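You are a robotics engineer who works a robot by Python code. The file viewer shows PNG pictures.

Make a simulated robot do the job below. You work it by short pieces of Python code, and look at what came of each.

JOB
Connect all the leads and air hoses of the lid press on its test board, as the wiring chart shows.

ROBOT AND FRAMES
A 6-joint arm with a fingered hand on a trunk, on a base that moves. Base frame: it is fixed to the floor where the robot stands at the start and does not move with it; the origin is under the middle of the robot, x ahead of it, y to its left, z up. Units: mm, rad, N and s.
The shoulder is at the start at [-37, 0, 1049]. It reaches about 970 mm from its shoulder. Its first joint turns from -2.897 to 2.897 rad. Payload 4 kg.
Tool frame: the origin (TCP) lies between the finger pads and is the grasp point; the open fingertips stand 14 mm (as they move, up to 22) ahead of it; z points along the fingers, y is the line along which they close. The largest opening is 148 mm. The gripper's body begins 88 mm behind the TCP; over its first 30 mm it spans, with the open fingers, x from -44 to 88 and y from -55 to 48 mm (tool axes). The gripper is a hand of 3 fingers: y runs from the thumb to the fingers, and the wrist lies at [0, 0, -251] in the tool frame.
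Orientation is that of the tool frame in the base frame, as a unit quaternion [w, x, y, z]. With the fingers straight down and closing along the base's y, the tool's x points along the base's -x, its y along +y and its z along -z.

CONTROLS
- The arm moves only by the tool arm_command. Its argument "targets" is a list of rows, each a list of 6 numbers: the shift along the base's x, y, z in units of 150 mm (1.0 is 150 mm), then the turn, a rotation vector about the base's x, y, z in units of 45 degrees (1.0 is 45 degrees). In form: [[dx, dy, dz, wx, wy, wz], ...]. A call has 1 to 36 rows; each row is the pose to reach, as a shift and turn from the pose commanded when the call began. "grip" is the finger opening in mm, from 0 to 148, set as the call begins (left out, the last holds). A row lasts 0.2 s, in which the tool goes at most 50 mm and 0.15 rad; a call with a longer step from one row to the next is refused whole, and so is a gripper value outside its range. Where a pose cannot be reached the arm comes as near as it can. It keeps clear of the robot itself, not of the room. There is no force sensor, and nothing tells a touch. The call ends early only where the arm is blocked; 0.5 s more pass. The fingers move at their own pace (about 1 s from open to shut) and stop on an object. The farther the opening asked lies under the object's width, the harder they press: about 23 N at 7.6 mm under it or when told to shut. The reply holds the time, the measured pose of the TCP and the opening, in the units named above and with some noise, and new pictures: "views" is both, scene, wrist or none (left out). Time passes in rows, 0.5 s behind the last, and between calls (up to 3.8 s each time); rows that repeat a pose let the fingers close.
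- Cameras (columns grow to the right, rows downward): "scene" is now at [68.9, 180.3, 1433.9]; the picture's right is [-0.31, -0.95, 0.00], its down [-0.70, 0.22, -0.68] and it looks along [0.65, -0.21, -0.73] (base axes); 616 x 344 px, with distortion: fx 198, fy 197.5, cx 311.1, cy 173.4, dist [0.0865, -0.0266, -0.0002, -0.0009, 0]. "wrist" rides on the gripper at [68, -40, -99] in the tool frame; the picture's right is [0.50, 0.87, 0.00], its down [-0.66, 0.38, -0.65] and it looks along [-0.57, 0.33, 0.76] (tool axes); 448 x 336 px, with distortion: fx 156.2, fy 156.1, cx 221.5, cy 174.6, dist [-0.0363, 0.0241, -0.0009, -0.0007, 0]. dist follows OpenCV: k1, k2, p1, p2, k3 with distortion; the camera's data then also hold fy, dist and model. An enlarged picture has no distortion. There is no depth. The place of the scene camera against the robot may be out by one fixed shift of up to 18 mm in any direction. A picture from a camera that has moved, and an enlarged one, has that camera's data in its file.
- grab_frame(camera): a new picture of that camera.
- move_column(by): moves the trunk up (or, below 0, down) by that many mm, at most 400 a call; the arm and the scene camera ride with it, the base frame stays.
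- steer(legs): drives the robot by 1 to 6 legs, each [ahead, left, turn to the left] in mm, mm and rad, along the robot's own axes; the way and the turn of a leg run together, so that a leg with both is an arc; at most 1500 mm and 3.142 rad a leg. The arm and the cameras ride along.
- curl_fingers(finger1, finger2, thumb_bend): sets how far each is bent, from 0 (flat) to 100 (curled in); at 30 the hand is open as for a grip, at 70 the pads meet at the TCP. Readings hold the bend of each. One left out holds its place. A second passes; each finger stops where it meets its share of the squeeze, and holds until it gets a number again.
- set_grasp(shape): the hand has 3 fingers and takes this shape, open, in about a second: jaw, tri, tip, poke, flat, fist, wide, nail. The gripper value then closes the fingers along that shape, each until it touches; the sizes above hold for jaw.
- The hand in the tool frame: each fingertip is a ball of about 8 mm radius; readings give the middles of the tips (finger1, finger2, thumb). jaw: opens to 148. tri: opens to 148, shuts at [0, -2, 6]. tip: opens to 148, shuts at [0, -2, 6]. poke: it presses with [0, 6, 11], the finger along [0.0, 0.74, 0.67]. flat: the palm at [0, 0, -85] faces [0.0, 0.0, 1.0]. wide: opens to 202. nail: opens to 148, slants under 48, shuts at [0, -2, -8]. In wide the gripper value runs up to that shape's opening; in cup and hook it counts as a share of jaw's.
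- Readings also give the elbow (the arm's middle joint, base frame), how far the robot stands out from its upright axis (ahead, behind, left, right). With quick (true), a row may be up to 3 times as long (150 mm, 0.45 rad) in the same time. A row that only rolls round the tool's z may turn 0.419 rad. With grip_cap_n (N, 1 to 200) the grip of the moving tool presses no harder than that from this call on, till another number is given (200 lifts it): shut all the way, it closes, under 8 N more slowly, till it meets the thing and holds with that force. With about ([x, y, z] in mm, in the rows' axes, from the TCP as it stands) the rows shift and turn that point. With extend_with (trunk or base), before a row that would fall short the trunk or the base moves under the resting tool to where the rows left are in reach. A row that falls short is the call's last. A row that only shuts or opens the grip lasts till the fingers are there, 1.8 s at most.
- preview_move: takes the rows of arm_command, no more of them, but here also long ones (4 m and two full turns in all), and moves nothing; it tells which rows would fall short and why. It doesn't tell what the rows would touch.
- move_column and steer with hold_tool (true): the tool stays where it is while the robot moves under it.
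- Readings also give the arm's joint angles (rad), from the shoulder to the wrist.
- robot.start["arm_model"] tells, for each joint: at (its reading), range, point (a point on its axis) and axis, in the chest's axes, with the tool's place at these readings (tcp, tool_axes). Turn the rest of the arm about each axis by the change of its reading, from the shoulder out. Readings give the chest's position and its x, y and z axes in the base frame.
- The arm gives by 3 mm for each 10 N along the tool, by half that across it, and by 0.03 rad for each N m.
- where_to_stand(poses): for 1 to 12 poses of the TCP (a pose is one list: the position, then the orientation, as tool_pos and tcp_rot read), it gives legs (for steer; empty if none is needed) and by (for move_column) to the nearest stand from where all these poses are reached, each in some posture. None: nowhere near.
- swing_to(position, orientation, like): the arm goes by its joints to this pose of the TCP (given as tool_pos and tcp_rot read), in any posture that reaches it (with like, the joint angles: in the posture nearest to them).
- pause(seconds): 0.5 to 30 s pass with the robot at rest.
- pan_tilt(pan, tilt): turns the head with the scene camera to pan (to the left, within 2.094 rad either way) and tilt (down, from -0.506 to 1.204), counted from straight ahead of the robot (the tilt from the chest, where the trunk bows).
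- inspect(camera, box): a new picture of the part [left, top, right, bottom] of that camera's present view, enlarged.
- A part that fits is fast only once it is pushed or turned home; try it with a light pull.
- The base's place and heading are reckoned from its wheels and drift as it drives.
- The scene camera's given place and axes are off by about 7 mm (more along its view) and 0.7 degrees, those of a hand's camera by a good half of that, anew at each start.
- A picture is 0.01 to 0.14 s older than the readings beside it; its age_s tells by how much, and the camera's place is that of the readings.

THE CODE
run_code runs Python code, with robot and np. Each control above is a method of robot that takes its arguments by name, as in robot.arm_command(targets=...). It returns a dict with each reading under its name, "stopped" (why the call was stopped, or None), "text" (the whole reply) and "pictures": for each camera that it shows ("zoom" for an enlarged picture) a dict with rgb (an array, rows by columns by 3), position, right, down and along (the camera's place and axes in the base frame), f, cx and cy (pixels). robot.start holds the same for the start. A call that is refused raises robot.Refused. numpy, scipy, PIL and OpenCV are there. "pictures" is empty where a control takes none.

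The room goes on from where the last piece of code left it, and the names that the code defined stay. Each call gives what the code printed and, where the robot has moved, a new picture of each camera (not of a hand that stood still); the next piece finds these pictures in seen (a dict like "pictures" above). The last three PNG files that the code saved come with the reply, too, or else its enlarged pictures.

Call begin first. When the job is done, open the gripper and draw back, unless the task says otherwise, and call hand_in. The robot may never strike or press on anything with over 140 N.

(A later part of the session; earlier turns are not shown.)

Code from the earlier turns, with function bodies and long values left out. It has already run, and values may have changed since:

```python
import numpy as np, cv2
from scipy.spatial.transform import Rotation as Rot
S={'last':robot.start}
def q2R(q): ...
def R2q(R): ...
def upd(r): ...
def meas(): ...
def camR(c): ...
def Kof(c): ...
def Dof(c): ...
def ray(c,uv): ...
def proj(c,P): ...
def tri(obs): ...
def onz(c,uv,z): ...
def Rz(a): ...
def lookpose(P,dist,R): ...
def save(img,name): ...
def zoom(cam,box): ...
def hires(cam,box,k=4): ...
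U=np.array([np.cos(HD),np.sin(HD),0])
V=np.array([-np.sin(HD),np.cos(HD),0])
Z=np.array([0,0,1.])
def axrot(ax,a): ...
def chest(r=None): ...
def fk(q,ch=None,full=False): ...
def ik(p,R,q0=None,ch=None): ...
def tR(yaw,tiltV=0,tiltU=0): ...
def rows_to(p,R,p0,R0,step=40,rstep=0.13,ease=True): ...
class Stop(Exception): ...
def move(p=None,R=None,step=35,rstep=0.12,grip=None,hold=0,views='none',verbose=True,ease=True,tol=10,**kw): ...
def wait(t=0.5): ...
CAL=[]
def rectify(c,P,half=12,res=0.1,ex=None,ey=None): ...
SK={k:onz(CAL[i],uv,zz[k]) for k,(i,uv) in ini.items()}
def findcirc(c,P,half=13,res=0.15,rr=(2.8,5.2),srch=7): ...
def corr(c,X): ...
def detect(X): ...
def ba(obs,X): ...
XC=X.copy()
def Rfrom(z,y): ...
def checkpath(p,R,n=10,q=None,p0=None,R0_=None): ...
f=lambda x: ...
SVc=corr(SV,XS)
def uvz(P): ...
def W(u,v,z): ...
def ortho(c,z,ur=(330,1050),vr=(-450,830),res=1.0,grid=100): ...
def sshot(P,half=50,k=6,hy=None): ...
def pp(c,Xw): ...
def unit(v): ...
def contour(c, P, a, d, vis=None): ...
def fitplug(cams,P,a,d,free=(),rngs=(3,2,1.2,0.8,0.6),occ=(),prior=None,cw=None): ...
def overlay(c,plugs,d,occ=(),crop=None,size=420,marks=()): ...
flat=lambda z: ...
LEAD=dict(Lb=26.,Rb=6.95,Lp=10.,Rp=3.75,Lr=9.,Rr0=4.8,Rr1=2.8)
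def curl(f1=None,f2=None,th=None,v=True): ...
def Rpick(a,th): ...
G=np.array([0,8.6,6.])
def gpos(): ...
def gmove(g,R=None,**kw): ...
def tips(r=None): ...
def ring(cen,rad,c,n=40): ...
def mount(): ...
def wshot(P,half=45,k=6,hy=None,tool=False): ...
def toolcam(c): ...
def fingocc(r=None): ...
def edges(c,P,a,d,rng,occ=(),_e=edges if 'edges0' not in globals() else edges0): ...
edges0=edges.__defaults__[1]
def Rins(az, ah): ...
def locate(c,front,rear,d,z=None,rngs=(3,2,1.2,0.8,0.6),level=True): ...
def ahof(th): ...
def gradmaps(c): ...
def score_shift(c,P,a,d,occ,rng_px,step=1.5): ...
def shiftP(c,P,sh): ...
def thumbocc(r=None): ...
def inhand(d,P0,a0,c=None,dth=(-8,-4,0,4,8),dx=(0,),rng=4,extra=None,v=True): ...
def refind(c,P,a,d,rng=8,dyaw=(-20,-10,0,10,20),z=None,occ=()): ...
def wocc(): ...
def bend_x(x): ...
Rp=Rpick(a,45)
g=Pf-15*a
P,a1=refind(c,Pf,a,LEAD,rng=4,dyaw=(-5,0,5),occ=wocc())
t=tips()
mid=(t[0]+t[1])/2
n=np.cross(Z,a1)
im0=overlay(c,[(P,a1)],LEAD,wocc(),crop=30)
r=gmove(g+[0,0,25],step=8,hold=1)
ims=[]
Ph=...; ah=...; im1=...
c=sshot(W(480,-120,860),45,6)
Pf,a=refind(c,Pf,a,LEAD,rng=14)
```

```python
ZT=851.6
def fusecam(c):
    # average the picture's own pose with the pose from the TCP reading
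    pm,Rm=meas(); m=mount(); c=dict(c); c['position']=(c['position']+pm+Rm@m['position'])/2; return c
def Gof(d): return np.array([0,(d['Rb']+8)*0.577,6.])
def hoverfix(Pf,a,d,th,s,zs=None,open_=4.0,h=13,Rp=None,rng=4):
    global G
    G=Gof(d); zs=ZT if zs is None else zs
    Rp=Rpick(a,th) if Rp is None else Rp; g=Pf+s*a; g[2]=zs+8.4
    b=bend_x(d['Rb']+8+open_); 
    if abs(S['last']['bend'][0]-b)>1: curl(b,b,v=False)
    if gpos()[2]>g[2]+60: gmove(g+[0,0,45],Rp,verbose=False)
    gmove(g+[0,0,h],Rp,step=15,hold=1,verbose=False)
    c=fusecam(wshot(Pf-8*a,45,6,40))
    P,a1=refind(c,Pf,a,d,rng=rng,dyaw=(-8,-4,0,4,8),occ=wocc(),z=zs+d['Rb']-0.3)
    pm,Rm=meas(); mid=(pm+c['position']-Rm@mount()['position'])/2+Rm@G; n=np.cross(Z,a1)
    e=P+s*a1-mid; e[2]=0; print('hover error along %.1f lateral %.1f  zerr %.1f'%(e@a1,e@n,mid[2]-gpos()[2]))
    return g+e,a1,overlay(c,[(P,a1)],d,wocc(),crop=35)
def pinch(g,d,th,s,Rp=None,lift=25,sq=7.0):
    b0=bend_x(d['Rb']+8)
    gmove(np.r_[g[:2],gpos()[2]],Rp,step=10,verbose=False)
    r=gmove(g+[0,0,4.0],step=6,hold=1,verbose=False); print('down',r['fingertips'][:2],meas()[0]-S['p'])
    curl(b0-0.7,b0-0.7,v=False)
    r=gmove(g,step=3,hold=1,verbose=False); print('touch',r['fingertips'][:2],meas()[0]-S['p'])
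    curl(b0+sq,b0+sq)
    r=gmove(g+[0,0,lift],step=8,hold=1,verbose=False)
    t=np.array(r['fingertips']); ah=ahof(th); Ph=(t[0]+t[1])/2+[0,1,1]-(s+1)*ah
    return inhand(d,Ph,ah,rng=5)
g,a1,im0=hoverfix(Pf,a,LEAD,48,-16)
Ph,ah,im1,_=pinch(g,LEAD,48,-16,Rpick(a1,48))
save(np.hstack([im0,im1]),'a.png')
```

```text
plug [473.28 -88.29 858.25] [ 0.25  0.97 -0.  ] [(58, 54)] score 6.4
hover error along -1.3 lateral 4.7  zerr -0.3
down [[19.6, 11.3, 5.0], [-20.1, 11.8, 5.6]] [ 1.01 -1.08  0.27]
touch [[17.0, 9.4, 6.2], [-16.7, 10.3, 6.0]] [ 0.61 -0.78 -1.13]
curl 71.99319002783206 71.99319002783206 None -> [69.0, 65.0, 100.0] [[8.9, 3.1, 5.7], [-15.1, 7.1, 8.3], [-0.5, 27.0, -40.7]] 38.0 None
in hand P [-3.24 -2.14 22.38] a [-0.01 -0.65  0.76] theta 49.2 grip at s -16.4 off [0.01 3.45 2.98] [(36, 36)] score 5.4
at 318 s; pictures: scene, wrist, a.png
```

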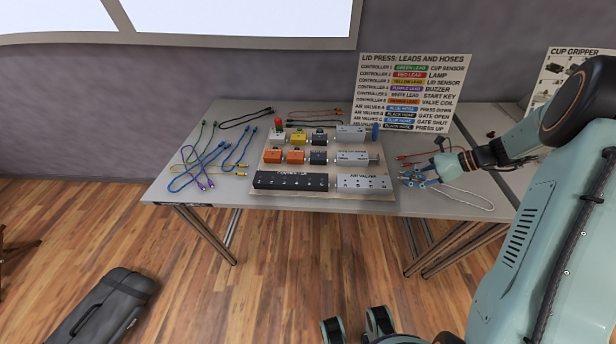

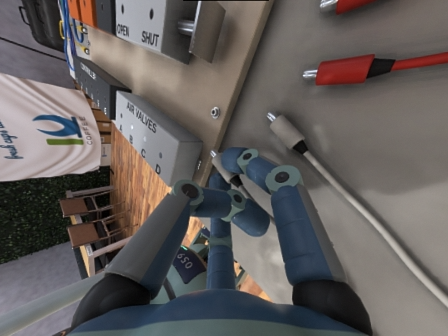

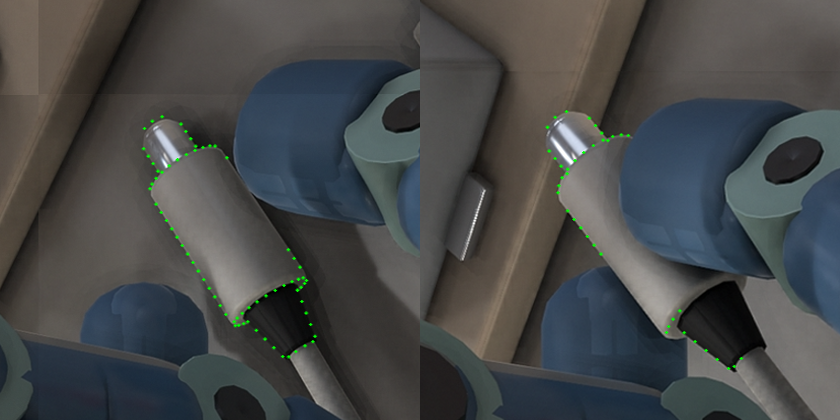

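```python
gmove(g+[0,0,2.5],step=8,hold=1); curl(63,63); 
c=fusecam(wshot(Pf-8*a,45,6,40)); P,a1=refind(c,Pf,a1,LEAD,rng=6,dyaw=(-8,-4,0,4,8),occ=wocc(),z=858.3)
t=tips(); mid=(t[0]+t[1])/2; n=np.cross(Z,a1); print('rel: s',(mid-P)@a1,'lat',(mid-P)@n,'z',mid[2]-P[2]); im0=overlay(c,[(P,a1)],LEAD,wocc(),crop=30)
curl(64.5,64.5); gmove(g+[0,0,0.8],hold=1); curl(65.5,65.5); curl(66.5,66.5); curl(68,68); curl(72,72)
r=gmove(g+[0,0,25],step=8,hold=1)
Ph,ah,im1,_=inhand(LEAD,Ph+[3,-1,-1],ah,rng=6); save(np.hstack([im0,im1]),'a.png')
```

```text
at [ 427.2 -218.5  872.3] err [ 0.61  0.42 -0.63] rerr [ 0. -0. -0.] grip 38.0 t 320.1
curl 63 63 None -> [63.0, 63.0, 100.0] [[17.8, 9.9, 6.1], [-18.1, 10.0, 6.8], [-0.4, 28.0, -39.3]] 36.8 None
plug [474.21 -86.48 858.3 ] [ 0.29  0.96 -0.  ] [(55, 48)] score 5.5
rel: s -17.541320271663892 lat 0.7548518084998085 z 2.4823664321522756
curl 64.5 64.5 None -> [64.0, 64.0, 99.0] [[15.7, 9.5, 6.5], [-17.5, 9.9, 6.2], [-0.4, 28.0, -39.3]] 36.0 None
at [ 427.5 -219.   870. ] err [ 0.91 -0.08 -1.23] rerr [ 0. -0. -0.] grip 36.0 t 323.0
curl 65.5 65.5 None -> [65.0, 65.0, 100.0] [[15.7, 9.5, 6.5], [-15.5, 9.2, 6.0], [0.2, 28.5, -37.5]] 35.8 None
curl 66.5 66.5 None -> [67.0, 66.0, 100.0] [[13.0, 5.3, 5.4], [-12.6, 8.1, 7.4], [0.2, 28.5, -37.5]] 35.5 None
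curl 68 68 None -> [67.0, 64.0, 100.0] [[11.2, 6.1, 6.2], [-14.5, 9.2, 9.6], [0.0, 28.4, -38.7]] 35.3 None
curl 72 72 None -> [74.0, 69.0, 100.0] [[1.6, -2.3, 1.8], [-7.6, 5.4, 5.9], [0.0, 28.4, -38.7]] 35.0 None
at [ 427.8 -221.1  895.7] err [ 1.21 -2.18  0.27] rerr [ 0. -0. -0.] grip 34.6 t 330.6
in hand P [-3.21  0.74 23.23] a [ 0.   -0.64  0.77] theta 50.3 grip at s -14.6 off [0.   8.89 7.39] [(12, 10)] score 1.9
at 331 s; pictures: scene, wrist, a.png
```

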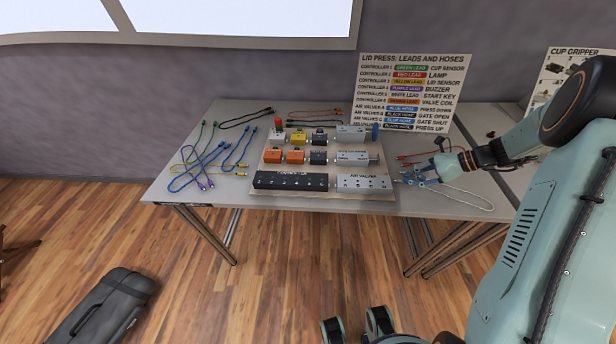

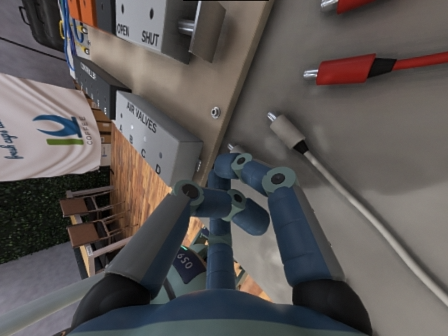

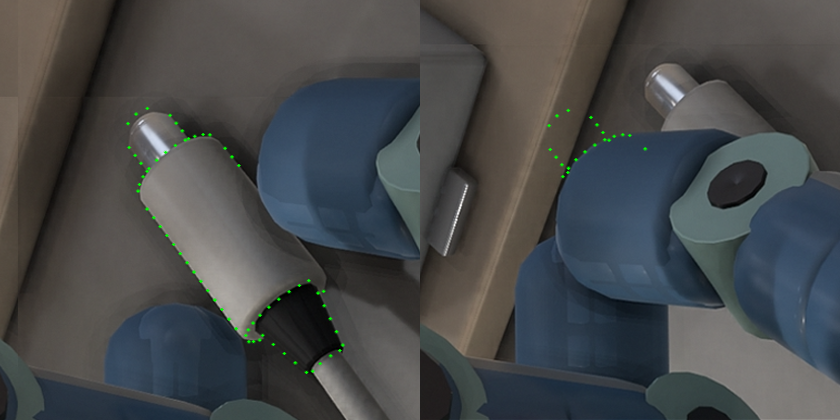

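```python
curl(62,62); gmove(g+[0,0,90])
c=sshot(W(480,-120,860),45,6)
Pf,a=refind(c,P,a1,LEAD,rng=14)
g,a1,im0=hoverfix(Pf,a,LEAD,48,-16,h=16)
Rp=Rpick(a1,48)
gmove(np.r_[g[:2],gpos()[2]],Rp,step=10,verbose=False); gmove(g+[0,0,4.0],step=6,hold=1)
curl(64.2,64.2); gmove(g+[0,0,0.3],step=3,hold=1)
curl(67.3,67.3); r=wait(1); print(r['fingertips'])
r=gmove(g+[0,0,8],step=4,hold=1); print(r['fingertips'])
def inhand(d,P0,a0,c=None,dth=(-8,-4,0,4,8),dx=(0,),rng=4,extra=None,v=True):
    c=c or wshot(P0-8*a0,40,6,34,tool=True); ct=toolcam(c); occ=fingocc()+thumbocc(); t1,t2=occ[0][0],occ[6][0]; mid=(t1+t2)/2
    sc=ct['f']/np.linalg.norm(P0-ct['position']); cands=[]
    for t in dth:
        for x in dx:
            Rr=Rot.from_rotvec(np.radians([-t,x,0])).as_matrix(); a=Rr@a0; P=mid+Rr@(P0-mid)
            v_,sh=score_shift(ct,P,a,d,occ,rng*sc,2.0); cands.append((v_,shiftP(ct,P,sh),a))
    def prior(P,a):
        d1=np.linalg.norm(np.cross(t1-P,a));d2=np.linalg.norm(np.cross(t2-P,a)); return [(d1-d2)*0.5,a[0]*8]
    cands.sort(key=lambda x:-x[0]); best=None
    for v_,P,a in cands[:3]:
        P,a,_,info=fitplug([ct],P,a,d,occ=occ,prior=prior,rngs=(1.5,1.0,0.7,0.5))
        v_,_=score_shift(ct,P,a,d,occ,0)
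        if best is None or v_>best[0]: best=(v_,P,a,info)
    v_,P,a,info=best; q=P+((mid-P)@a)*a-mid
    if v: print('in hand P',P,'a',np.round(a,3),'theta %.1f'%np.degrees(np.arctan2(a[2],-a[1])),'grip at s %.1f'%((mid-P)@a),'off %.1f'%(q@np.cross([-1,0,0],a)),info,'score %.1f'%v_)
    return P,a,overlay(ct,[(P,a)],d,occ,crop=30),c
Ph,ah,im1,_=inhand(LEAD,np.array([0,7,7.5])+15*ahof(48),ahof(48),rng=6); save(np.hstack([im0,im1]),'a.png')
```

```text
curl 62 62 None -> [63.0, 62.0, 100.0] [[19.3, 10.5, 5.8], [-20.4, 12.2, 5.7], [0.0, 28.4, -38.7]] 36.7 None
at [ 425.4 -219.8  960.4] err [-1.19 -0.88 -0.03] rerr [ 0. -0. -0.] grip 36.2 t 332.9
plug [479.02 -83.   858.3 ] [ 0.11  0.99 -0.  ] [(80, 38)] score 7.1
plug [478.7  -84.3  858.25] [ 0.22  0.98 -0.  ] [(55, 45)] score 5.9
hover error along -1.7 lateral 2.4  zerr -1.5
at [ 432.7 -217.3  873.6] err [-0.73  0.19 -0.83] rerr [ 0.01 -0.01  0.  ] grip 36.5 t 338.4
curl 64.2 64.2 None -> [64.0, 64.0, 99.0] [[17.2, 9.6, 6.9], [-17.5, 9.5, 6.5], [-0.3, 29.0, -39.4]] 36.0 None
at [ 433.1 -218.   870.5] err [-0.33 -0.51 -0.23] rerr [ 0.01 -0.01  0.  ] grip 36.0 t 341.0
curl 67.3 67.3 None -> [67.0, 67.0, 100.0] [[11.9, 6.3, 5.9], [-12.3, 6.3, 5.8], [-0.3, 29.0, -39.4]] 36.3 None
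[[11.9, 7.6, 5.5], [-12.2, 6.6, 5.5], [-0.8, 27.8, -37.8]]
at [ 434.  -219.1  877.7] err [ 0.57 -1.61 -0.73] rerr [ 0.01 -0.01  0.  ] grip 36.4 t 344.4
[[11.9, 7.6, 5.5], [-12.2, 6.6, 5.5], [-0.1, 27.3, -39.1]]
in hand P [-0.75 -1.6  19.65] a [-0.03 -0.71  0.7 ] theta 44.5 grip at s -16.1 off 4.0 [(42, 40)] score 5.0
at 344 s; pictures: scene, wrist, a.png
```

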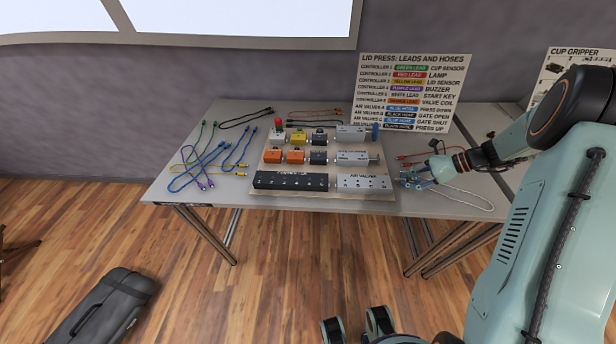

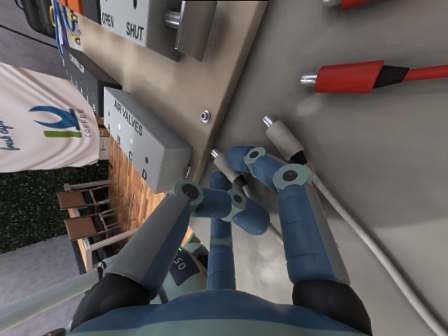

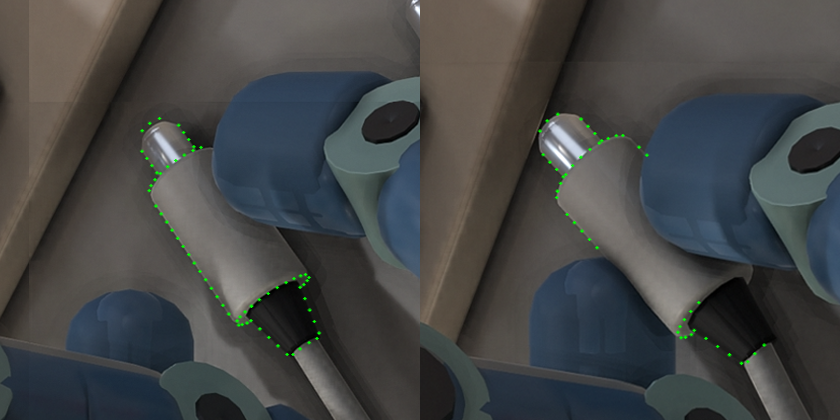

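```python
gmove(g+[0,0,1.5],step=4,hold=1); curl(64,64)
G=np.array([0,7.5,6.]); g[2]=859.8
gmove(g+[0,0,3.0],hold=1); curl(65.6,65.6); r=gmove(g,step=2,hold=1); print(r['fingertips'])
curl(68.5,68.5); r=wait(1); print(r['fingertips'])
r=gmove(g+[0,0,8],step=4,hold=1); print(r['fingertips'])
Ph,ah,im1,_=inhand(LEAD,np.array([0,6,7.5])+15*ahof(48),ahof(48),rng=6); save(im1,'a.png')
```

```text
at [ 433.4 -217.   870.6] err [-0.03  0.49 -1.33] rerr [ 0.01 -0.01  0.  ] grip 36.4 t 345.9
curl 64 64 None -> [65.0, 64.0, 100.0] [[15.4, 8.2, 6.2], [-17.4, 9.1, 6.5], [-0.1, 27.3, -39.1]] 35.7 None
at [ 433.4 -217.   870.7] err [ 0.32  1.16 -1.69] rerr [ 0.01 -0.01  0.  ] grip 35.6 t 347.6
curl 65.6 65.6 None -> [65.0, 65.0, 99.0] [[15.3, 8.9, 6.3], [-15.1, 7.7, 5.1], [-0.1, 27.4, -37.4]] 35.6 None
at [ 432.9 -217.3  869. ] err [-0.18  0.86 -0.39] rerr [ 0.01 -0.01  0.  ] grip 35.6 t 350.1
[[15.3, 8.9, 6.3], [-15.1, 7.7, 5.1], [-0.1, 27.4, -37.4]]
curl 68.5 68.5 None -> [67.0, 66.0, 100.0] [[12.0, 5.7, 7.1], [-12.1, 6.6, 7.7], [-0.1, 27.4, -37.4]] 36.9 None
[[12.0, 5.7, 7.1], [-12.2, 5.8, 7.4], [-0.1, 27.4, -37.4]]
at [ 433.8 -219.5  877.3] err [ 0.72 -1.34 -0.09] rerr [ 0.01 -0.01  0.  ] grip 36.7 t 353.5
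[[12.0, 5.7, 7.1], [-11.4, 7.1, 8.2], [-0.1, 27.4, -37.4]]
in hand P [-0.62 -1.92 21.52] a [-0.   -0.67  0.74] theta 47.7 grip at s -15.9 off 3.2 [(40, 39)] score 5.6
at 354 s; pictures: scene, wrist, a.png
```

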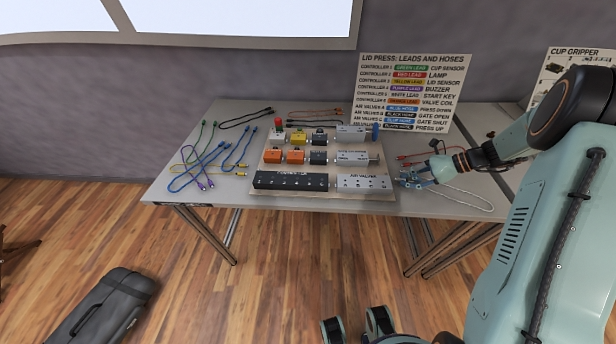

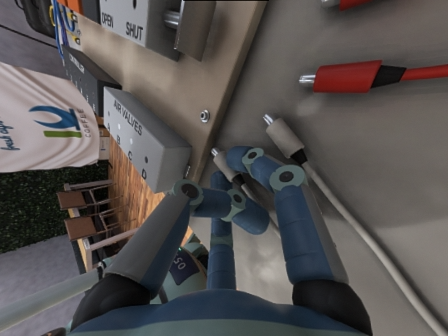

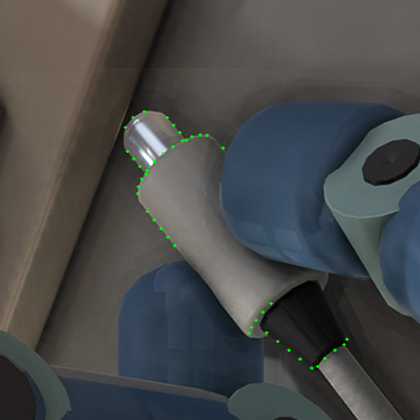

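```python
gmove(g+[0,0,0.5],step=4,hold=1); curl(65,65); curl(65.6,65.6)
r=gmove(g-[0,0,1.5],step=2,hold=1); print(r['fingertips'])
curl(68.5,68.5); r=wait(1); print(r['fingertips'])
r=gmove(g+[0,0,8],step=4,hold=1); print(r['fingertips'])
Ph,ah,im1,_=inhand(LEAD,np.array([0,6,7.5])+15*ahof(48),ahof(48),rng=6); save(im1,'a.png')
```

```text
at [ 432.7 -220.3  869.2] err [-0.38 -2.14 -0.69] rerr [ 0.01 -0.01  0.  ] grip 37.1 t 354.9
curl 65 65 None -> [65.0, 66.0, 99.0] [[13.6, 5.4, 7.0], [-12.0, 6.2, 7.9], [-0.1, 27.4, -37.4]] 37.9 None
curl 65.6 65.6 None -> [64.0, 65.0, 100.0] [[17.3, 5.0, 7.0], [-15.6, 8.4, 6.0], [-0.1, 27.4, -37.4]] 38.5 None
at [ 433.2 -219.4  869.2] err [ 0.12 -1.24  1.31] rerr [ 0.01 -0.01  0.  ] grip 33.6 t 359.3
[[12.6, 10.3, 4.7], [-13.0, 9.2, 4.7], [-0.1, 27.4, -37.4]]
curl 68.5 68.5 None -> [68.0, 65.0, 100.0] [[8.6, 14.1, 2.3], [-14.2, 7.9, 7.9], [-0.1, 27.4, -37.4]] 28.3 None
[[7.9, 12.7, 4.0], [-14.8, 7.8, 7.5], [-0.1, 27.4, -37.4]]
at [ 433.5 -217.8  876.5] err [ 0.42  0.36 -0.89] rerr [ 0.01 -0.    0.  ] grip 35.1 t 363.8
[[10.7, 12.8, 6.1], [-0.7, 4.5, 0.8], [0.4, 27.7, -41.4]]
in hand P [-26.85  -0.8   48.93] a [ 0.   -0.81  0.58] theta 35.5 grip at s -34.1 off 31.6 [(17, 15)] score 1.1
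at 364 s; pictures: scene, wrist, a.png
```

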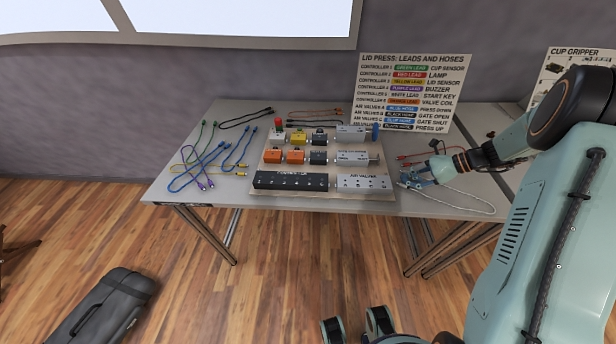

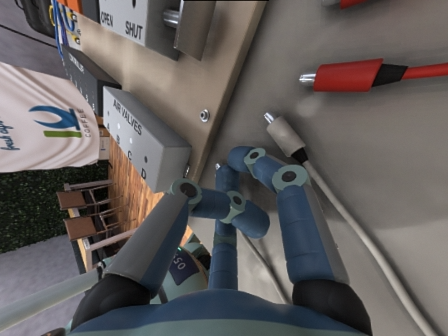

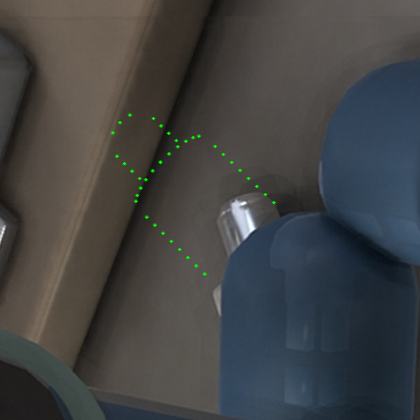

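```python
curl(58,58); gmove(g+[0,0,90]); curl(48,48,50);curl(48,48,50); curl(69.5,69.5,60); curl(69.5,69.5,60)
c=sshot(W(480,-120,860),45,6)
Pf,a=refind(c,Pf,a1,LEAD,rng=18); save(overlay(c,[(Pf,a)],LEAD),'b.png')
def RA(a,sg=1,th=0):
    a=unit(np.array(a)*[1,1,0]); x=sg*a; z=-Z; return np.array([x,np.cross(z,x),z]).T
Ra=RA(a); print(checkpath(Pf+[0,0,50],Ra))
```

```text
curl 58 58 None -> [57.0, 56.0, 100.0] [[28.9, 15.7, 6.3], [-28.6, 19.4, 7.3], [0.1, 27.9, -40.1]] 40.1 None
at [ 434.6 -218.9  957.6] err [ 1.52 -0.74 -1.79] rerr [ 0. -0. -0.] grip 38.9 t 367.4
curl 48 48 50 -> [48.0, 48.0, 64.0] [[42.8, 24.3, 5.8], [-42.5, 24.2, 6.3], [0.3, -7.0, -3.7]] 39.1 None
curl 48 48 50 -> [48.0, 48.0, 50.0] [[42.8, 24.3, 5.8], [-42.5, 24.2, 6.3], [0.8, -44.6, 6.8]] 65.8 None
curl 69.5 69.5 60 -> [63.0, 63.0, 61.0] [[17.1, 9.5, 7.8], [-16.7, 9.8, 7.5], [-0.5, -26.0, 5.9]] 25.3 None
curl 69.5 69.5 60 -> [69.0, 69.0, 61.0] [[8.6, 5.2, 5.9], [-9.8, 4.3, 5.6], [-0.5, -26.0, 5.9]] 17.5 None
plug [ 505.44 -105.36  858.3 ] [0.22 0.98 0.  ] [(18, 11)] score 1.6
(array([ 0.46,  0.46,  0.  ,  1.58,  0.1 ,  0.94, -0.03]), np.float64(0.0), np.float64(0.63), np.float64(0.1))
at 372 s; pictures: scene, wrist, b.png
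```

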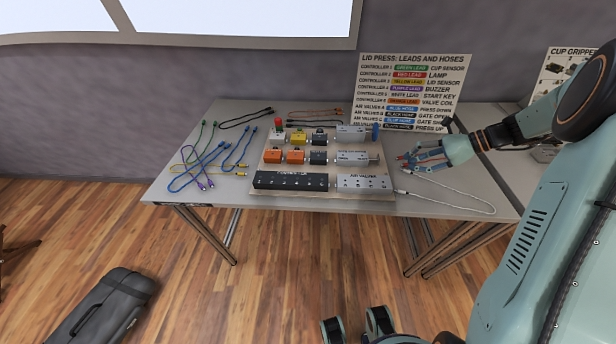

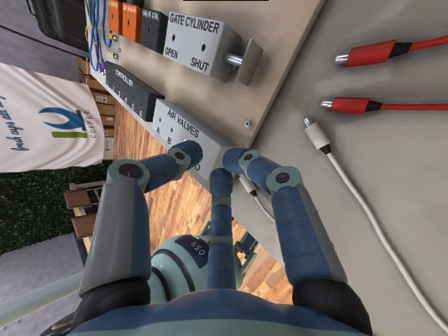

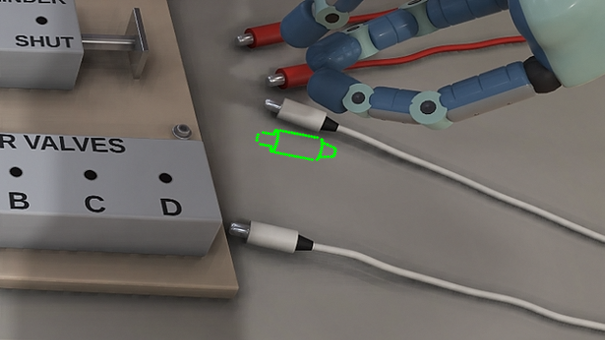

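```python
Pf,a=locate(c,(250,232),(297,242),LEAD); im0=overlay(c,[(Pf,a)],LEAD,crop=35)
G=np.array([0,4.3-12.6,6.]); Ra=RA(a); g=Pf-15*a; g[2]=859.6
gmove(g+Ra[:,1]*2+[0,0,90],Ra); r=gmove(g+Ra[:,1]*2+[0,0,20],Ra,step=20,hold=1,grip_cap_n=8); print(r['fingertips'])
c=fusecam(wshot(Pf-8*a,45,6,40)); P,a1=refind(c,Pf,a,LEAD,rng=4,dyaw=(-8,-4,0,4,8),occ=wocc(),z=858.3)
save(np.hstack([im0,overlay(c,[(P,a1)],LEAD,wocc(),crop=35)]),'a.png')
```

```text
plug [434.04 -73.41 858.15] [ 0.24  0.97 -0.  ] [(80, 46)]
at [ 402.  -201.4  955.1] err [-0.43 -0.78 -0.5 ] rerr [0.01 0.   0.  ] grip 17.5 t 375.8
at [ 402.4 -200.1  884.5] err [-0.03  0.52 -1.1 ] rerr [0.01 0.   0.  ] grip 17.5 t 377.6
[[8.6, 5.2, 5.9], [-9.8, 4.3, 5.6], [-0.5, -26.0, 5.9]]
plug [432.16 -74.3  858.3 ] [ 0.27  0.96 -0.  ] [(44, 32)] score 4.7
at 378 s; pictures: scene, wrist, a.png
```

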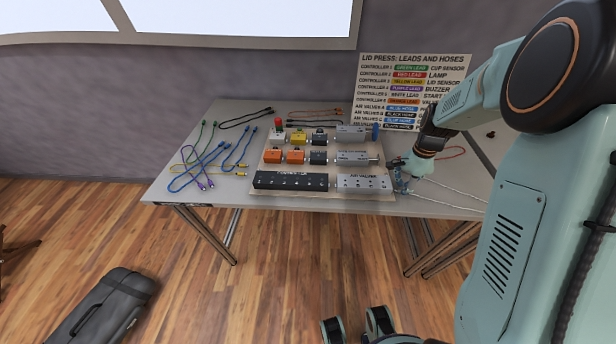

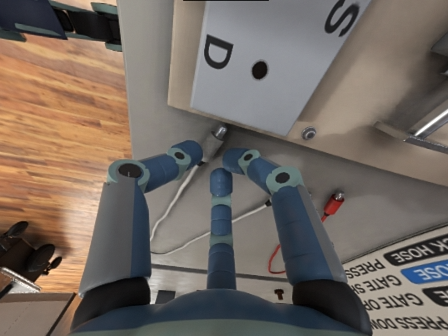

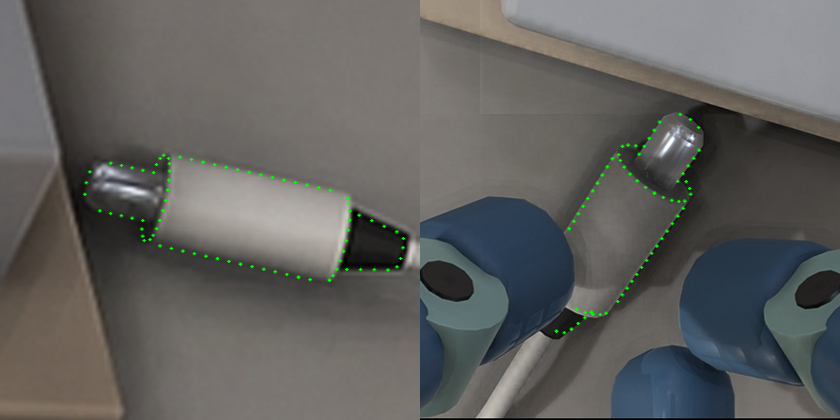

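```python
g=(P+Pf)/2-15*a; g[2]=859.6
r=gmove(g+Ra[:,1]*1.5+[0,0,4],step=8,hold=1); r=gmove(g+Ra[:,1]*1.5,step=3,hold=1); print(r['fingertips'])
curl(th=75); r=wait(1); print(r['fingertips'],r['bend'])
r=gmove(g+[0,0,12],step=5,hold=1); print(r['fingertips'])
c=wshot(np.array([0,-8,6.]),45,6,40,tool=True); save(c['rgb'],'a.png')
c=sshot(g+[0,0,15],35,6); save(c['rgb'],'b.png')
```

```text
at [ 400.  -201.9  868.8] err [-0.97 -1.32 -0.8 ] rerr [0.01 0.   0.  ] grip 17.5 t 379.1
at [ 401.1 -200.8  865.7] err [ 0.13 -0.22  0.1 ] rerr [0.01 0.   0.  ] grip 18.5 t 380.8
[[8.5, 5.9, 5.8], [-9.8, 4.3, 5.6], [-0.1, -26.4, 4.8]]
curl None None 75 -> [69.0, 69.0, 64.0] [[8.6, 5.3, 6.3], [-7.6, 5.4, 5.9], [-0.3, -22.8, 7.7]] 13.8 None
[[8.6, 5.3, 6.3], [-8.0, 3.8, 6.8], [-0.3, -22.8, 7.7]] [69.0, 69.0, 64.0]
at [ 399.3 -199.7  876.3] err [-0.35  0.16 -1.3 ] rerr [0.01 0.   0.  ] grip 12.6 t 384.8
[[8.6, 3.9, 5.1], [-9.1, 3.9, 7.1], [-0.7, -21.9, 7.5]]
at 385 s; pictures: scene, wrist, a.png, b.png
```

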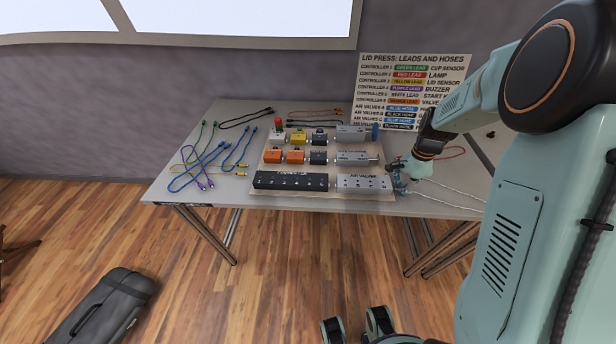

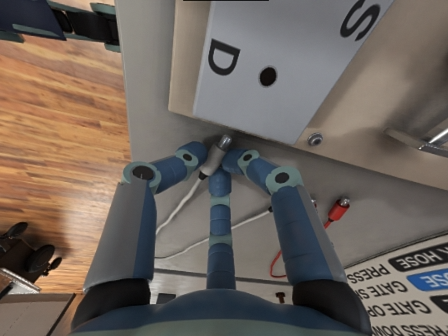

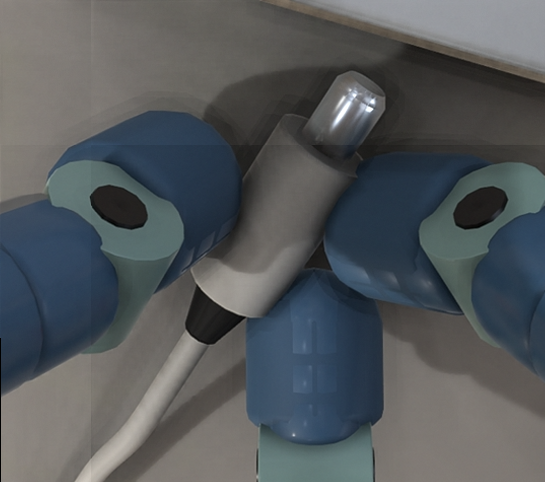

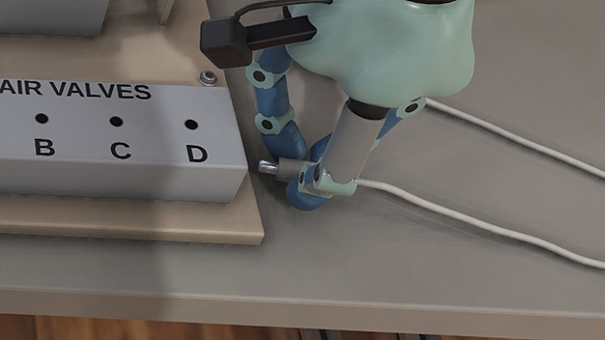

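```python
def allocc(r=None): return fingocc(r)+thumbocc(r)
def edges(c,P,a,d,rng,occ=()):
    uv,n,wt,sc=edges0(c,P,a,d,rng,occ)
    if len(occ):
        pts=contour(c,P,a,d); tp=np.array([o[0] for o in occ]); dmin=np.linalg.norm(pts[:,None]-tp[None],axis=2).min(1)
        wt=wt*np.where((np.arange(len(pts))<28)&(dmin<13.0),0.15,1)
    return uv,n,wt,sc
def score_shift(c,P,a,d,occ,rng_px,step=1.5):
    pts,tan,part,ok=contour(c,P,a,d,occ)
    if ok.sum()<8: return -1,np.zeros(2)
    pts,tan=pts[ok],tan[ok]; uv=pp(c,pts); t2=pp(c,pts+0.1*tan)-uv; t2/=np.linalg.norm(t2,axis=1)[:,None]
    g=np.arange(-rng_px,rng_px+0.1,step); sh=np.array(np.meshgrid(g,g)).reshape(2,-1).T
    q=(uv[None]+sh[:,None]).astype(np.float32); gx,gy=gradmaps(c)
    X_=cv2.remap(gx,q[...,0],q[...,1],cv2.INTER_LINEAR);Y_=cv2.remap(gy,q[...,0],q[...,1],cv2.INTER_LINEAR)
    gn=np.linalg.norm(-X_*t2[None,:,1,None]+Y_*t2[None,:,0,None],axis=2); gt=np.linalg.norm(X_*t2[None,:,0,None]+Y_*t2[None,:,1,None],axis=2)
    v=np.tanh(np.maximum(gn-1.5*gt-0.5,0)/3).sum(1)/np.sqrt(len(pts)); j=v.argmax(); return v[j],sh[j]
def inhA(d,P0,a0,c=None,dth=(-8,-4,0,4,8),dy=(0,),rng=4,v=True,crop=30):
    c=c or wshot(P0-8*a0,42,6,40,tool=True); ct=toolcam(c); occ=allocc(); T=np.array(S['last']['fingertips']); mid=(T[0]+T[1])/4+T[2]/2
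    sc=ct['f']/np.linalg.norm(P0-ct['position']); cands=[]; sgn=1 if S.get('sg',1)>0 else -1
    for t in dth:
        for y in dy:
            Rr=Rot.from_rotvec(np.radians([0,-t*sgn,0])).as_matrix(); a=unit(Rr@a0+[0,np.radians(y),0]); P=P0+((mid-P0)@a0)*(a0-a)
            v_,sh=score_shift(ct,P,a,d,occ,rng*sc,2.0); cands.append((v_,shiftP(ct,P,sh),a))
    def prior(P,a):
        D=[np.linalg.norm(np.cross(t-P,a)) for t in T]; return [(D[0]-D[2])*0.4,(D[1]-D[2])*0.4]
    cands.sort(key=lambda x:-x[0]); best=None
    for v_,P,a in cands[:3]:
        P,a,_,info=fitplug([ct],P,a,d,occ=occ,prior=prior,rngs=(1.5,1.0,0.7,0.5))
        v_,_=score_shift(ct,P,a,d,occ,0)
        if best is None or v_>best[0]: best=(v_,P,a,info)
    v_,P,a,info=best; e=unit(np.cross(a,[0,1,0]))*sgn
    if v: print('in hand P',P,'a',np.round(a,3),'theta %.1f'%np.degrees(np.arctan2(a[2],a[0]*sgn)),'tips s',(T-P)@a,'perp',(T-P)@e,'D',np.array([np.linalg.norm(np.cross(t-P,a)) for t in T]),info,'score %.1f'%v_)
    return P,a,overlay(ct,[(P,a)],d,occ,crop=crop),c
ah=np.array([1.,0,0]); Ph=np.array([15,-9,6.5]); Ph,ah,im0,_=inhA(LEAD,Ph,ah,dy=(-5,0,5))
save(np.hstack([im0,cv2.resize(rectify(corr(CAL[8],XC),W(439,-30,899.6),half=42,res=0.2),(420,420))]),'a.png')
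```

```text
in hand P [14.77 -8.08 10.71] a [0.99 0.04 0.13] theta 7.6 tips s [ -6.32 -23.58 -16.36] perp [-4.75 -0.43 -1.14] D [13.16 13.06 13.15] [(49, 46)] score 6.3
at 385 s; pictures: a.png
```

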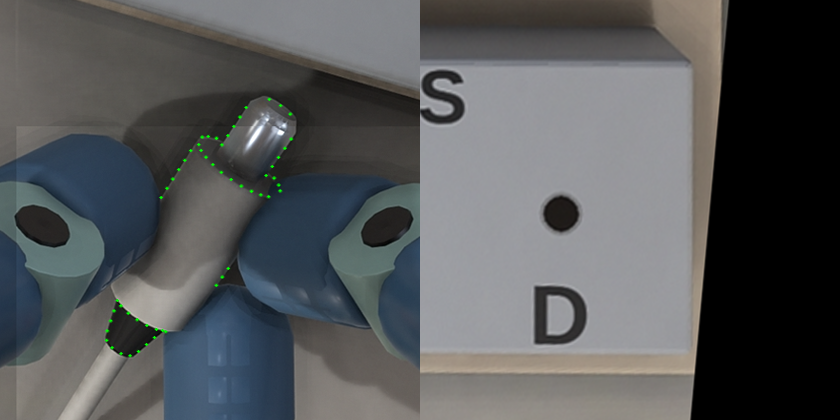

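```python
def Rtilt(h,tilt,sg=1):
    # plug direction h (horizontal) pitched tip-down by tilt
    return axrot(np.cross(Z,unit(h)),np.radians(tilt))@RA(h,sg)
Rt=Rtilt(V,50); print(Rt@[1,0,0],checkpath(W(439,-70,935),Rt))
gmove(W(432,-90,930),step=15)
gmove(W(439,-66,930),Rt,step=15,rstep=0.1); gmove(W(439,-63,917.5),step=8,hold=1)
Ph,ah,im0,_=inhA(LEAD,Ph,ah); ims=[im0]
for v in [-54,-48,-43]:
    r=gmove(W(439,v,917.5),step=2.5,hold=1); print(r['fingertips'])
    Ph,ah,im0,_=inhA(LEAD,Ph,ah,dth=(0,5,10,15,20,25)); ims.append(im0)
save(np.vstack([np.hstack(ims[:2]),np.hstack(ims[2:])]),'a.png')
c=sshot(gpos(),35,6); save(c['rgb'],'b.png')
```

```text
[ 0.17  0.62 -0.77] (array([-0.01,  0.42,  0.  ,  1.85, -0.92,  1.2 ,  0.85]), np.float64(0.0), np.float64(0.69), np.float64(0.15))
at [ 403.2 -204.6  936.7] err [ 1.57 -2.59  0.7 ] rerr [0.01 0.   0.  ] grip 12.2 t 386.5
at [ 416.8 -176.2  931.6] err [ 0.32 -1.87 -2.26] rerr [ 0.01  0.   -0.01] grip 12.0 t 389.6
at [ 417.8 -172.3  920.3] err [ 0.55 -0.87 -1.06] rerr [ 0.01  0.   -0.01] grip 12.0 t 390.9
in hand P [14.51 -8.05 10.46] a [1.   0.04 0.07] theta 4.1 tips s [ -5.85 -23.51 -15.86] perp [-4.92 -2.76 -1.87] D [13.12 13.57 13.43] [(46, 39)] score 5.2
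at [ 421.2 -163.6  920.5] err [ 1.63 -0.86 -0.86] rerr [ 0.01  0.   -0.01] grip 11.6 t 392.7
[[6.6, 3.9, 5.7], [-7.4, 3.4, 6.3], [-0.7, -21.9, 7.5]]
in hand P [14.26 -7.69 12.  ] a [0.98 0.07 0.18] theta 10.2 tips s [ -7.86 -21.54 -16.43] perp [-4.84 -1.77 -1.78] D [13.07 12.68 13.26] [(46, 41)] score 5.0
at [ 421.3 -157.6  919.8] err [ 0.19 -0.66 -1.56] rerr [ 0.01  0.   -0.01] grip 11.1 t 394.3
[[7.4, 4.2, 4.7], [-7.4, 3.4, 6.3], [-0.1, -21.0, 8.4]]
in hand P [11.64 -6.92 17.91] a [0.9  0.1  0.42] theta 25.1 tips s [ -8.34 -21.08 -15.95] perp [-10.16  -2.43  -3.62] D [15.7  12.63 13.12] [(45, 42)] score 5.7
at [ 423.2 -153.3  919. ] err [ 0.81 -1.19 -2.36] rerr [ 0.01 -0.   -0.01] grip 10.1 t 395.6
[[6.7, 3.4, 4.6], [-7.4, 3.4, 6.3], [-0.1, -21.0, 8.4]]
in hand P [10.36 -6.46 19.73] a [0.86 0.12 0.5 ] theta 30.4 tips s [ -9.52 -20.74 -16.42] perp [-11.21  -2.61  -4.49] D [15.78 12.76 13.4 ] [(39, 38)] score 5.0
at 396 s; pictures: scene, wrist, a.png, b.png
```

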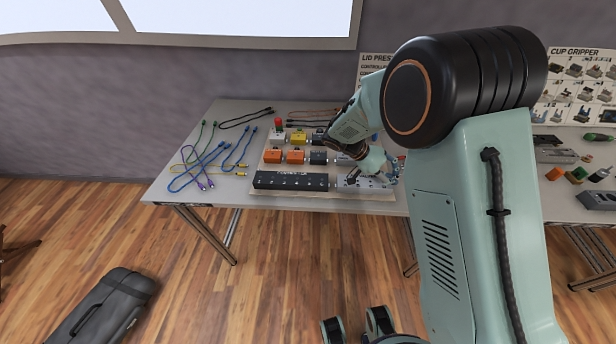

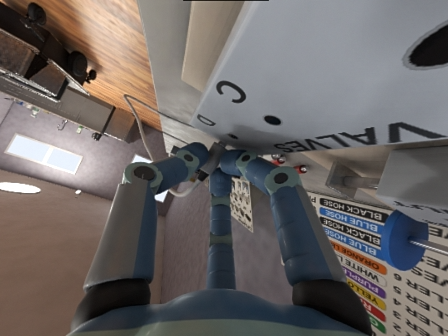

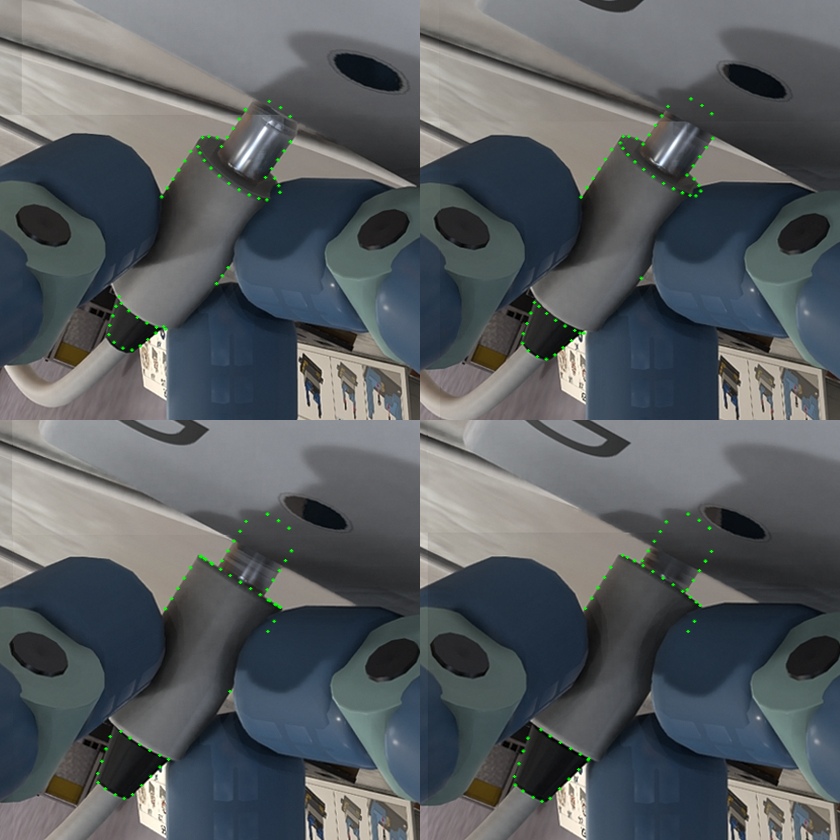

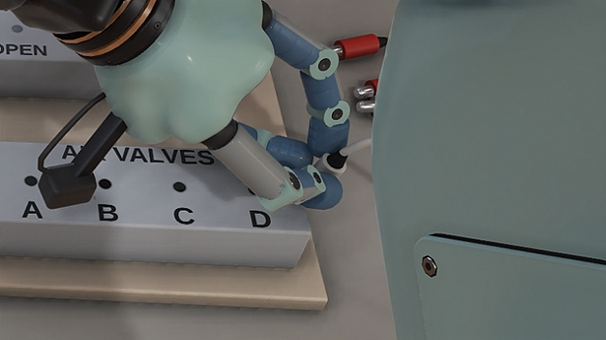

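```python
gmove(W(439,-62,919),step=5); gmove(W(440,-100,915),Rtilt(V,-10),step=15,rstep=0.1)
Ph,ah,im0,_=inhA(LEAD,Ph,ah,dth=(-20,-10,0,10))
gmove(W(440,-125,880),Rtilt(V,-15),step=10); gmove(W(440,-125,868),step=4); gmove(W(440,-125,861.5),Rtilt(V,0),step=3,rstep=0.06,hold=1)
curl(th=60); gmove(gpos()+[0,0,80],step=15)
c=sshot(W(480,-120,860),45,6); save(c['rgb'],'b.png')
```

```text
at [ 418.3 -173.1  921.5] err [ 0.79 -2.63 -1.36] rerr [ 0.01 -0.   -0.01] grip 10.1 t 397.3
at [ 406.8 -213.6  920. ] err [-0.46 -0.7  -0.91] rerr [0. 0. 0.] grip 8.8 t 400.5
in hand P [12.56 -5.39 19.83] a [ 0.66 -0.03  0.76] theta 49.0 tips s [-13.56 -24.67 -17.57] perp [-5.78  6.42  0.99] D [10.97 10.91 10.94] [(13, 8)] score 0.8
at [ 401.2 -237.9  886.8] err [ 0.5  -0.35  1.  ] rerr [0.   0.   0.01] grip 8.8 t 402.3
at [ 402.4 -239.2  873.8] err [ 1.7  -1.65  0.  ] rerr [-0.    0.    0.01] grip 8.8 t 403.8
at [ 400.4 -236.2  866.4] err [-0.7  -0.15 -1.1 ] rerr [0. 0. 0.] grip 8.8 t 405.7
curl None None 60 -> [69.0, 69.0, 60.0] [[8.2, 4.3, 6.0], [-8.3, 4.1, 5.6], [-0.7, -25.8, 6.4]] 17.5 None
at [ 402.3 -236.6  945.2] err [ 1.2  -0.55 -2.3 ] rerr [0. 0. 0.] grip 18.1 t 409.3
at 409 s; pictures: scene, wrist, b.png
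```

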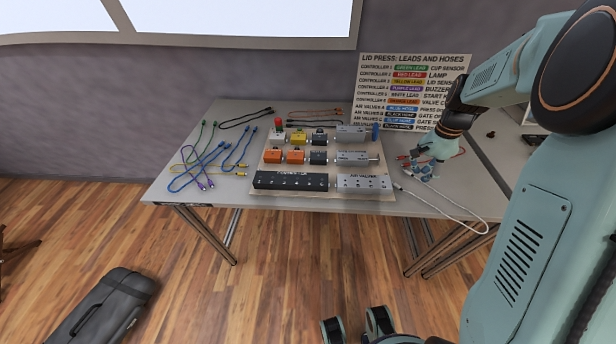

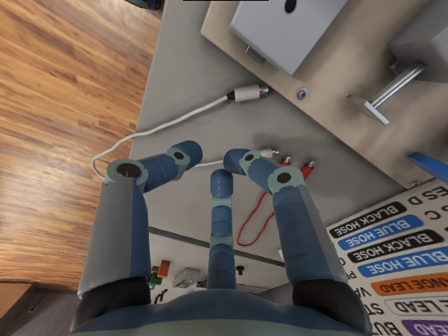

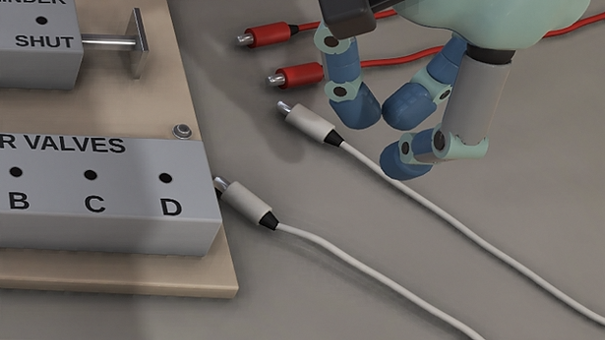

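```python
o1=ortho(corr(CAL[6],XC),896,ur=(380,800),vr=(140,460),res=0.5,grid=20)
o2=ortho(corr(CAL[4],XC),899.6,ur=(380,800),vr=(-90,170),res=0.5,grid=20)
save(np.hstack([o1,o2]),'a.png')
print(uvz(tri([(SVc,(495,113)),(corr(CAL[6],XC),(681,817))])[0]), uvz(tri([(SVc,(580,152)),(corr(CAL[5],XC),(769,749))])[0]), uvz(tri([(SVc,(660,157)),(corr(CAL[5],XC),(618,746))])[0]))
```

```text
[811.76 404.98 885.03] [722.26 292.68 897.19] [728.85 204.79 888.6 ]
at 409 s; pictures: a.png
```

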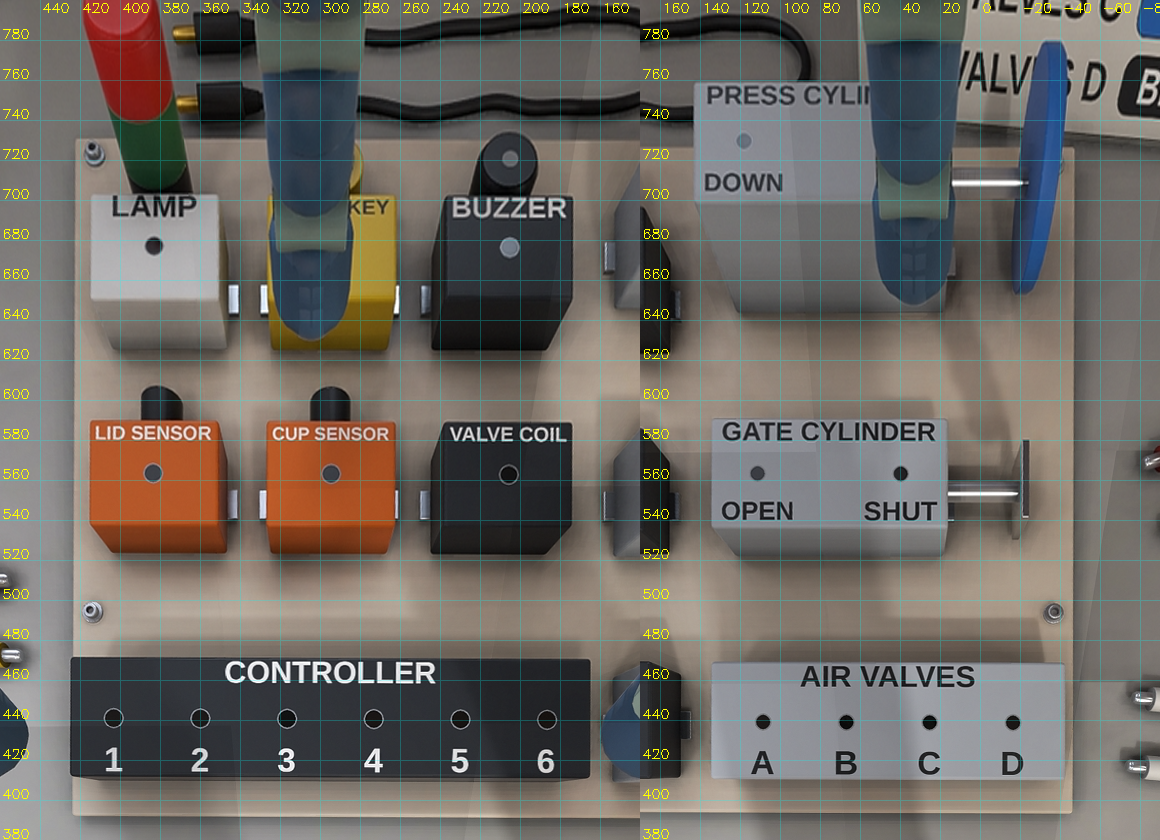

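```python
o,dv=ray(SVc,(495,113)); t=(720-o@U)/(dv@U); print('lamp top',uvz(o+t*dv))
o,dv=ray(SVc,(884,127)); t=(703-o@U)/(dv@U); print('disc top',uvz(o+t*dv))
o,dv=ray(SVc,(1156,175)); print('chart foot',uvz(onz(SVc,(1156,175),ZT)),uvz(onz(SVc,(895,155),ZT)))
BOX={'ctrl':(411.5,470,167,423,899.6),'valves':(410.5,468,-42.4,134,899.6),'gate':(537,590,16,134,900.3),'press':(676,730,16,134,922),
 'grod':(557,569,-22,16,888),'gplate':(541,583,-26,-19,903),'prod':(697,709,-22,16,905),'disc':(665,741,-30,-17,938),'tower':(705,735,368,398,962),
 'button':(706,735,280,308,901),'buzzer':(706,735,190,218,899),'s1':(590,612,373,394,888),'s2':(590,612,284,305,888),
 'board':(390,750,-57.5,437,863.4),'table':(352,1020,-410,785,851.0),'chart':(750,900,-350,60,1200)}
for k in ['lid','cup','coil','lamp','key','buzz']:
    u_,v_,_=uvz(SK[k]); BOX[k]=(u_-26,u_+26,v_-32,v_+32,894.5)
PLUGGED={}
def fingerpts(r,ang):
    rad=np.array([np.cos(ang),np.sin(ang),0]); al=np.radians(np.interp(r,[20,82],[30,0]))
    T=np.array([r,6.]);D=T+22.5*np.array([np.sin(al),-np.cos(al)]);M=np.array([37,-92.]);L=np.linalg.norm(D-M);L=min(L,87.6)
    x=(52.4**2-35.3**2+L*L)/(2*L);h=np.sqrt(max(0,52.4**2-x*x));e=(D-M)/np.linalg.norm(D-M);Pp=M+x*e+h*np.array([e[1],-e[0]])
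    pts=[(T,8)]+[(T+(D-T)*s,9.8) for s in (0.35,0.7,1)]+[(D+(Pp-D)*s,9.8) for s in (0.33,0.66,1)]+[(Pp+(M-Pp)*s,10) for s in (0.25,0.5,0.75,1)]
    return [(p[0]*rad+p[1]*Z,R_) for p,R_ in pts]
def handpts(rs):
    out=[]
    for i,(r,an) in enumerate(zip(rs,(30,150,270))): out+=[(p,R_,'f%d'%(i+1)) for p,R_ in fingerpts(r,np.radians(an))]
    for an in (30,150,270): out.append((np.array([35*np.cos(np.radians(an)),35*np.sin(np.radians(an)),-106]),21,'body'))
    out+=[(np.array([0,0,-128.]),43,'body'),(np.array([0,0,-170.]),38,'wrist'),(np.array([0,0,-215.]),42,'wrist'),(np.array([0,0,-251.]),58,'wrist'),(np.array([73,-43,-106.]),21,'cam'),(np.array([50,-30,-122.]),12,'cam')]
    return out
def clearance(p,R,rs=(8,8,22),skip=(),n=2):
    H=handpts(rs); Pw=np.array([p+R@h[0] for h in H]); Q=np.c_[Pw@U,Pw@V,Pw[:,2]]; rad=np.array([h[1] for h in H]); res=[]
    for k,b in list(BOX.items())+list(PLUGGED.items()):
        if k in skip: continue
        dd=np.c_[np.maximum(0,np.maximum(b[0]-Q[:,0],Q[:,0]-b[1])),np.maximum(0,np.maximum(b[2]-Q[:,1],Q[:,1]-b[3])),np.maximum(0,Q[:,2]-b[4])]
        d_=np.linalg.norm(dd,axis=1)-rad; j=d_.argmin(); res.append((round(float(d_[j]),1),k,H[j][2]))
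    return sorted(res)[:n]
ZT=850.8
Pf,a=locate(c,(229,192),(266,214),LEAD); save(overlay(c,[(Pf,a)],LEAD,crop=35),'a.png')
# two-point frame: thumb + front finger
def twopt(d,sg=1,r1=8.0):
    f=np.array([sg*0.866*r1,0.5*r1,6.]); D=2*(d['Rb']+5.9); rt=np.sqrt(D*D-f[0]**2)-f[1]; t=np.array([0,-rt,6.])
    n=unit(f-t); ax=sg*np.array([n[1],-n[0],0]); return (f+t)/2,ax,n,rt
def R2(h,ax,tilt=0):
    h=unit(np.array(h)*[1,1,0]); A=np.array([ax,np.cross(Z,ax),Z]).T; B=np.array([h,np.cross(-Z,h),-Z]).T
    return axrot(np.cross(Z,h),np.radians(tilt))@B@A.T
for sg in (1,-1):
    G_,ax,n,rt=twopt(LEAD,sg); R_=R2(a,ax); g=Pf-16*a; g[2]=859
    print(sg,G_,ax,rt,clearance(g-R_@G_,R_,(8,30,27) if sg>0 else (30,8,27),skip=('table',)),checkpath(g-R_@G_,R_))
```

```text
lamp top [720.   380.06 946.63]
disc top [703.   -21.82 952.04]
chart foot [ 768.05 -360.86  851.6 ] [793.5  -71.28 851.6 ]
plug [465.39 -69.92 857.35] [0.76 0.64 0.  ] [(80, 40)]
1 [ 3.46 -8.37  6.  ] [ 0.96 -0.27  0.  ] 20.748592202385982 [(-8.5, 'valves', 'f3'), (-5.0, 'board', 'f3')] (array([0.44, 0.41, 0.  , 1.83, 0.11, 0.75, 0.89]), np.float64(0.0), np.float64(0.74), np.float64(0.13))
-1 [-3.46 -8.37  6.  ] [-0.96 -0.27 -0.  ] 20.748592202385982 [(-8.4, 'valves', 'f2'), (-0.5, 'board', 'f2')] (array([ 0.42,  0.38,  0.  ,  1.87,  0.11,  0.73, -2.78]), np.float64(0.0), np.float64(0.22), np.float64(0.25))
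at 409 s; pictures: a.png
```

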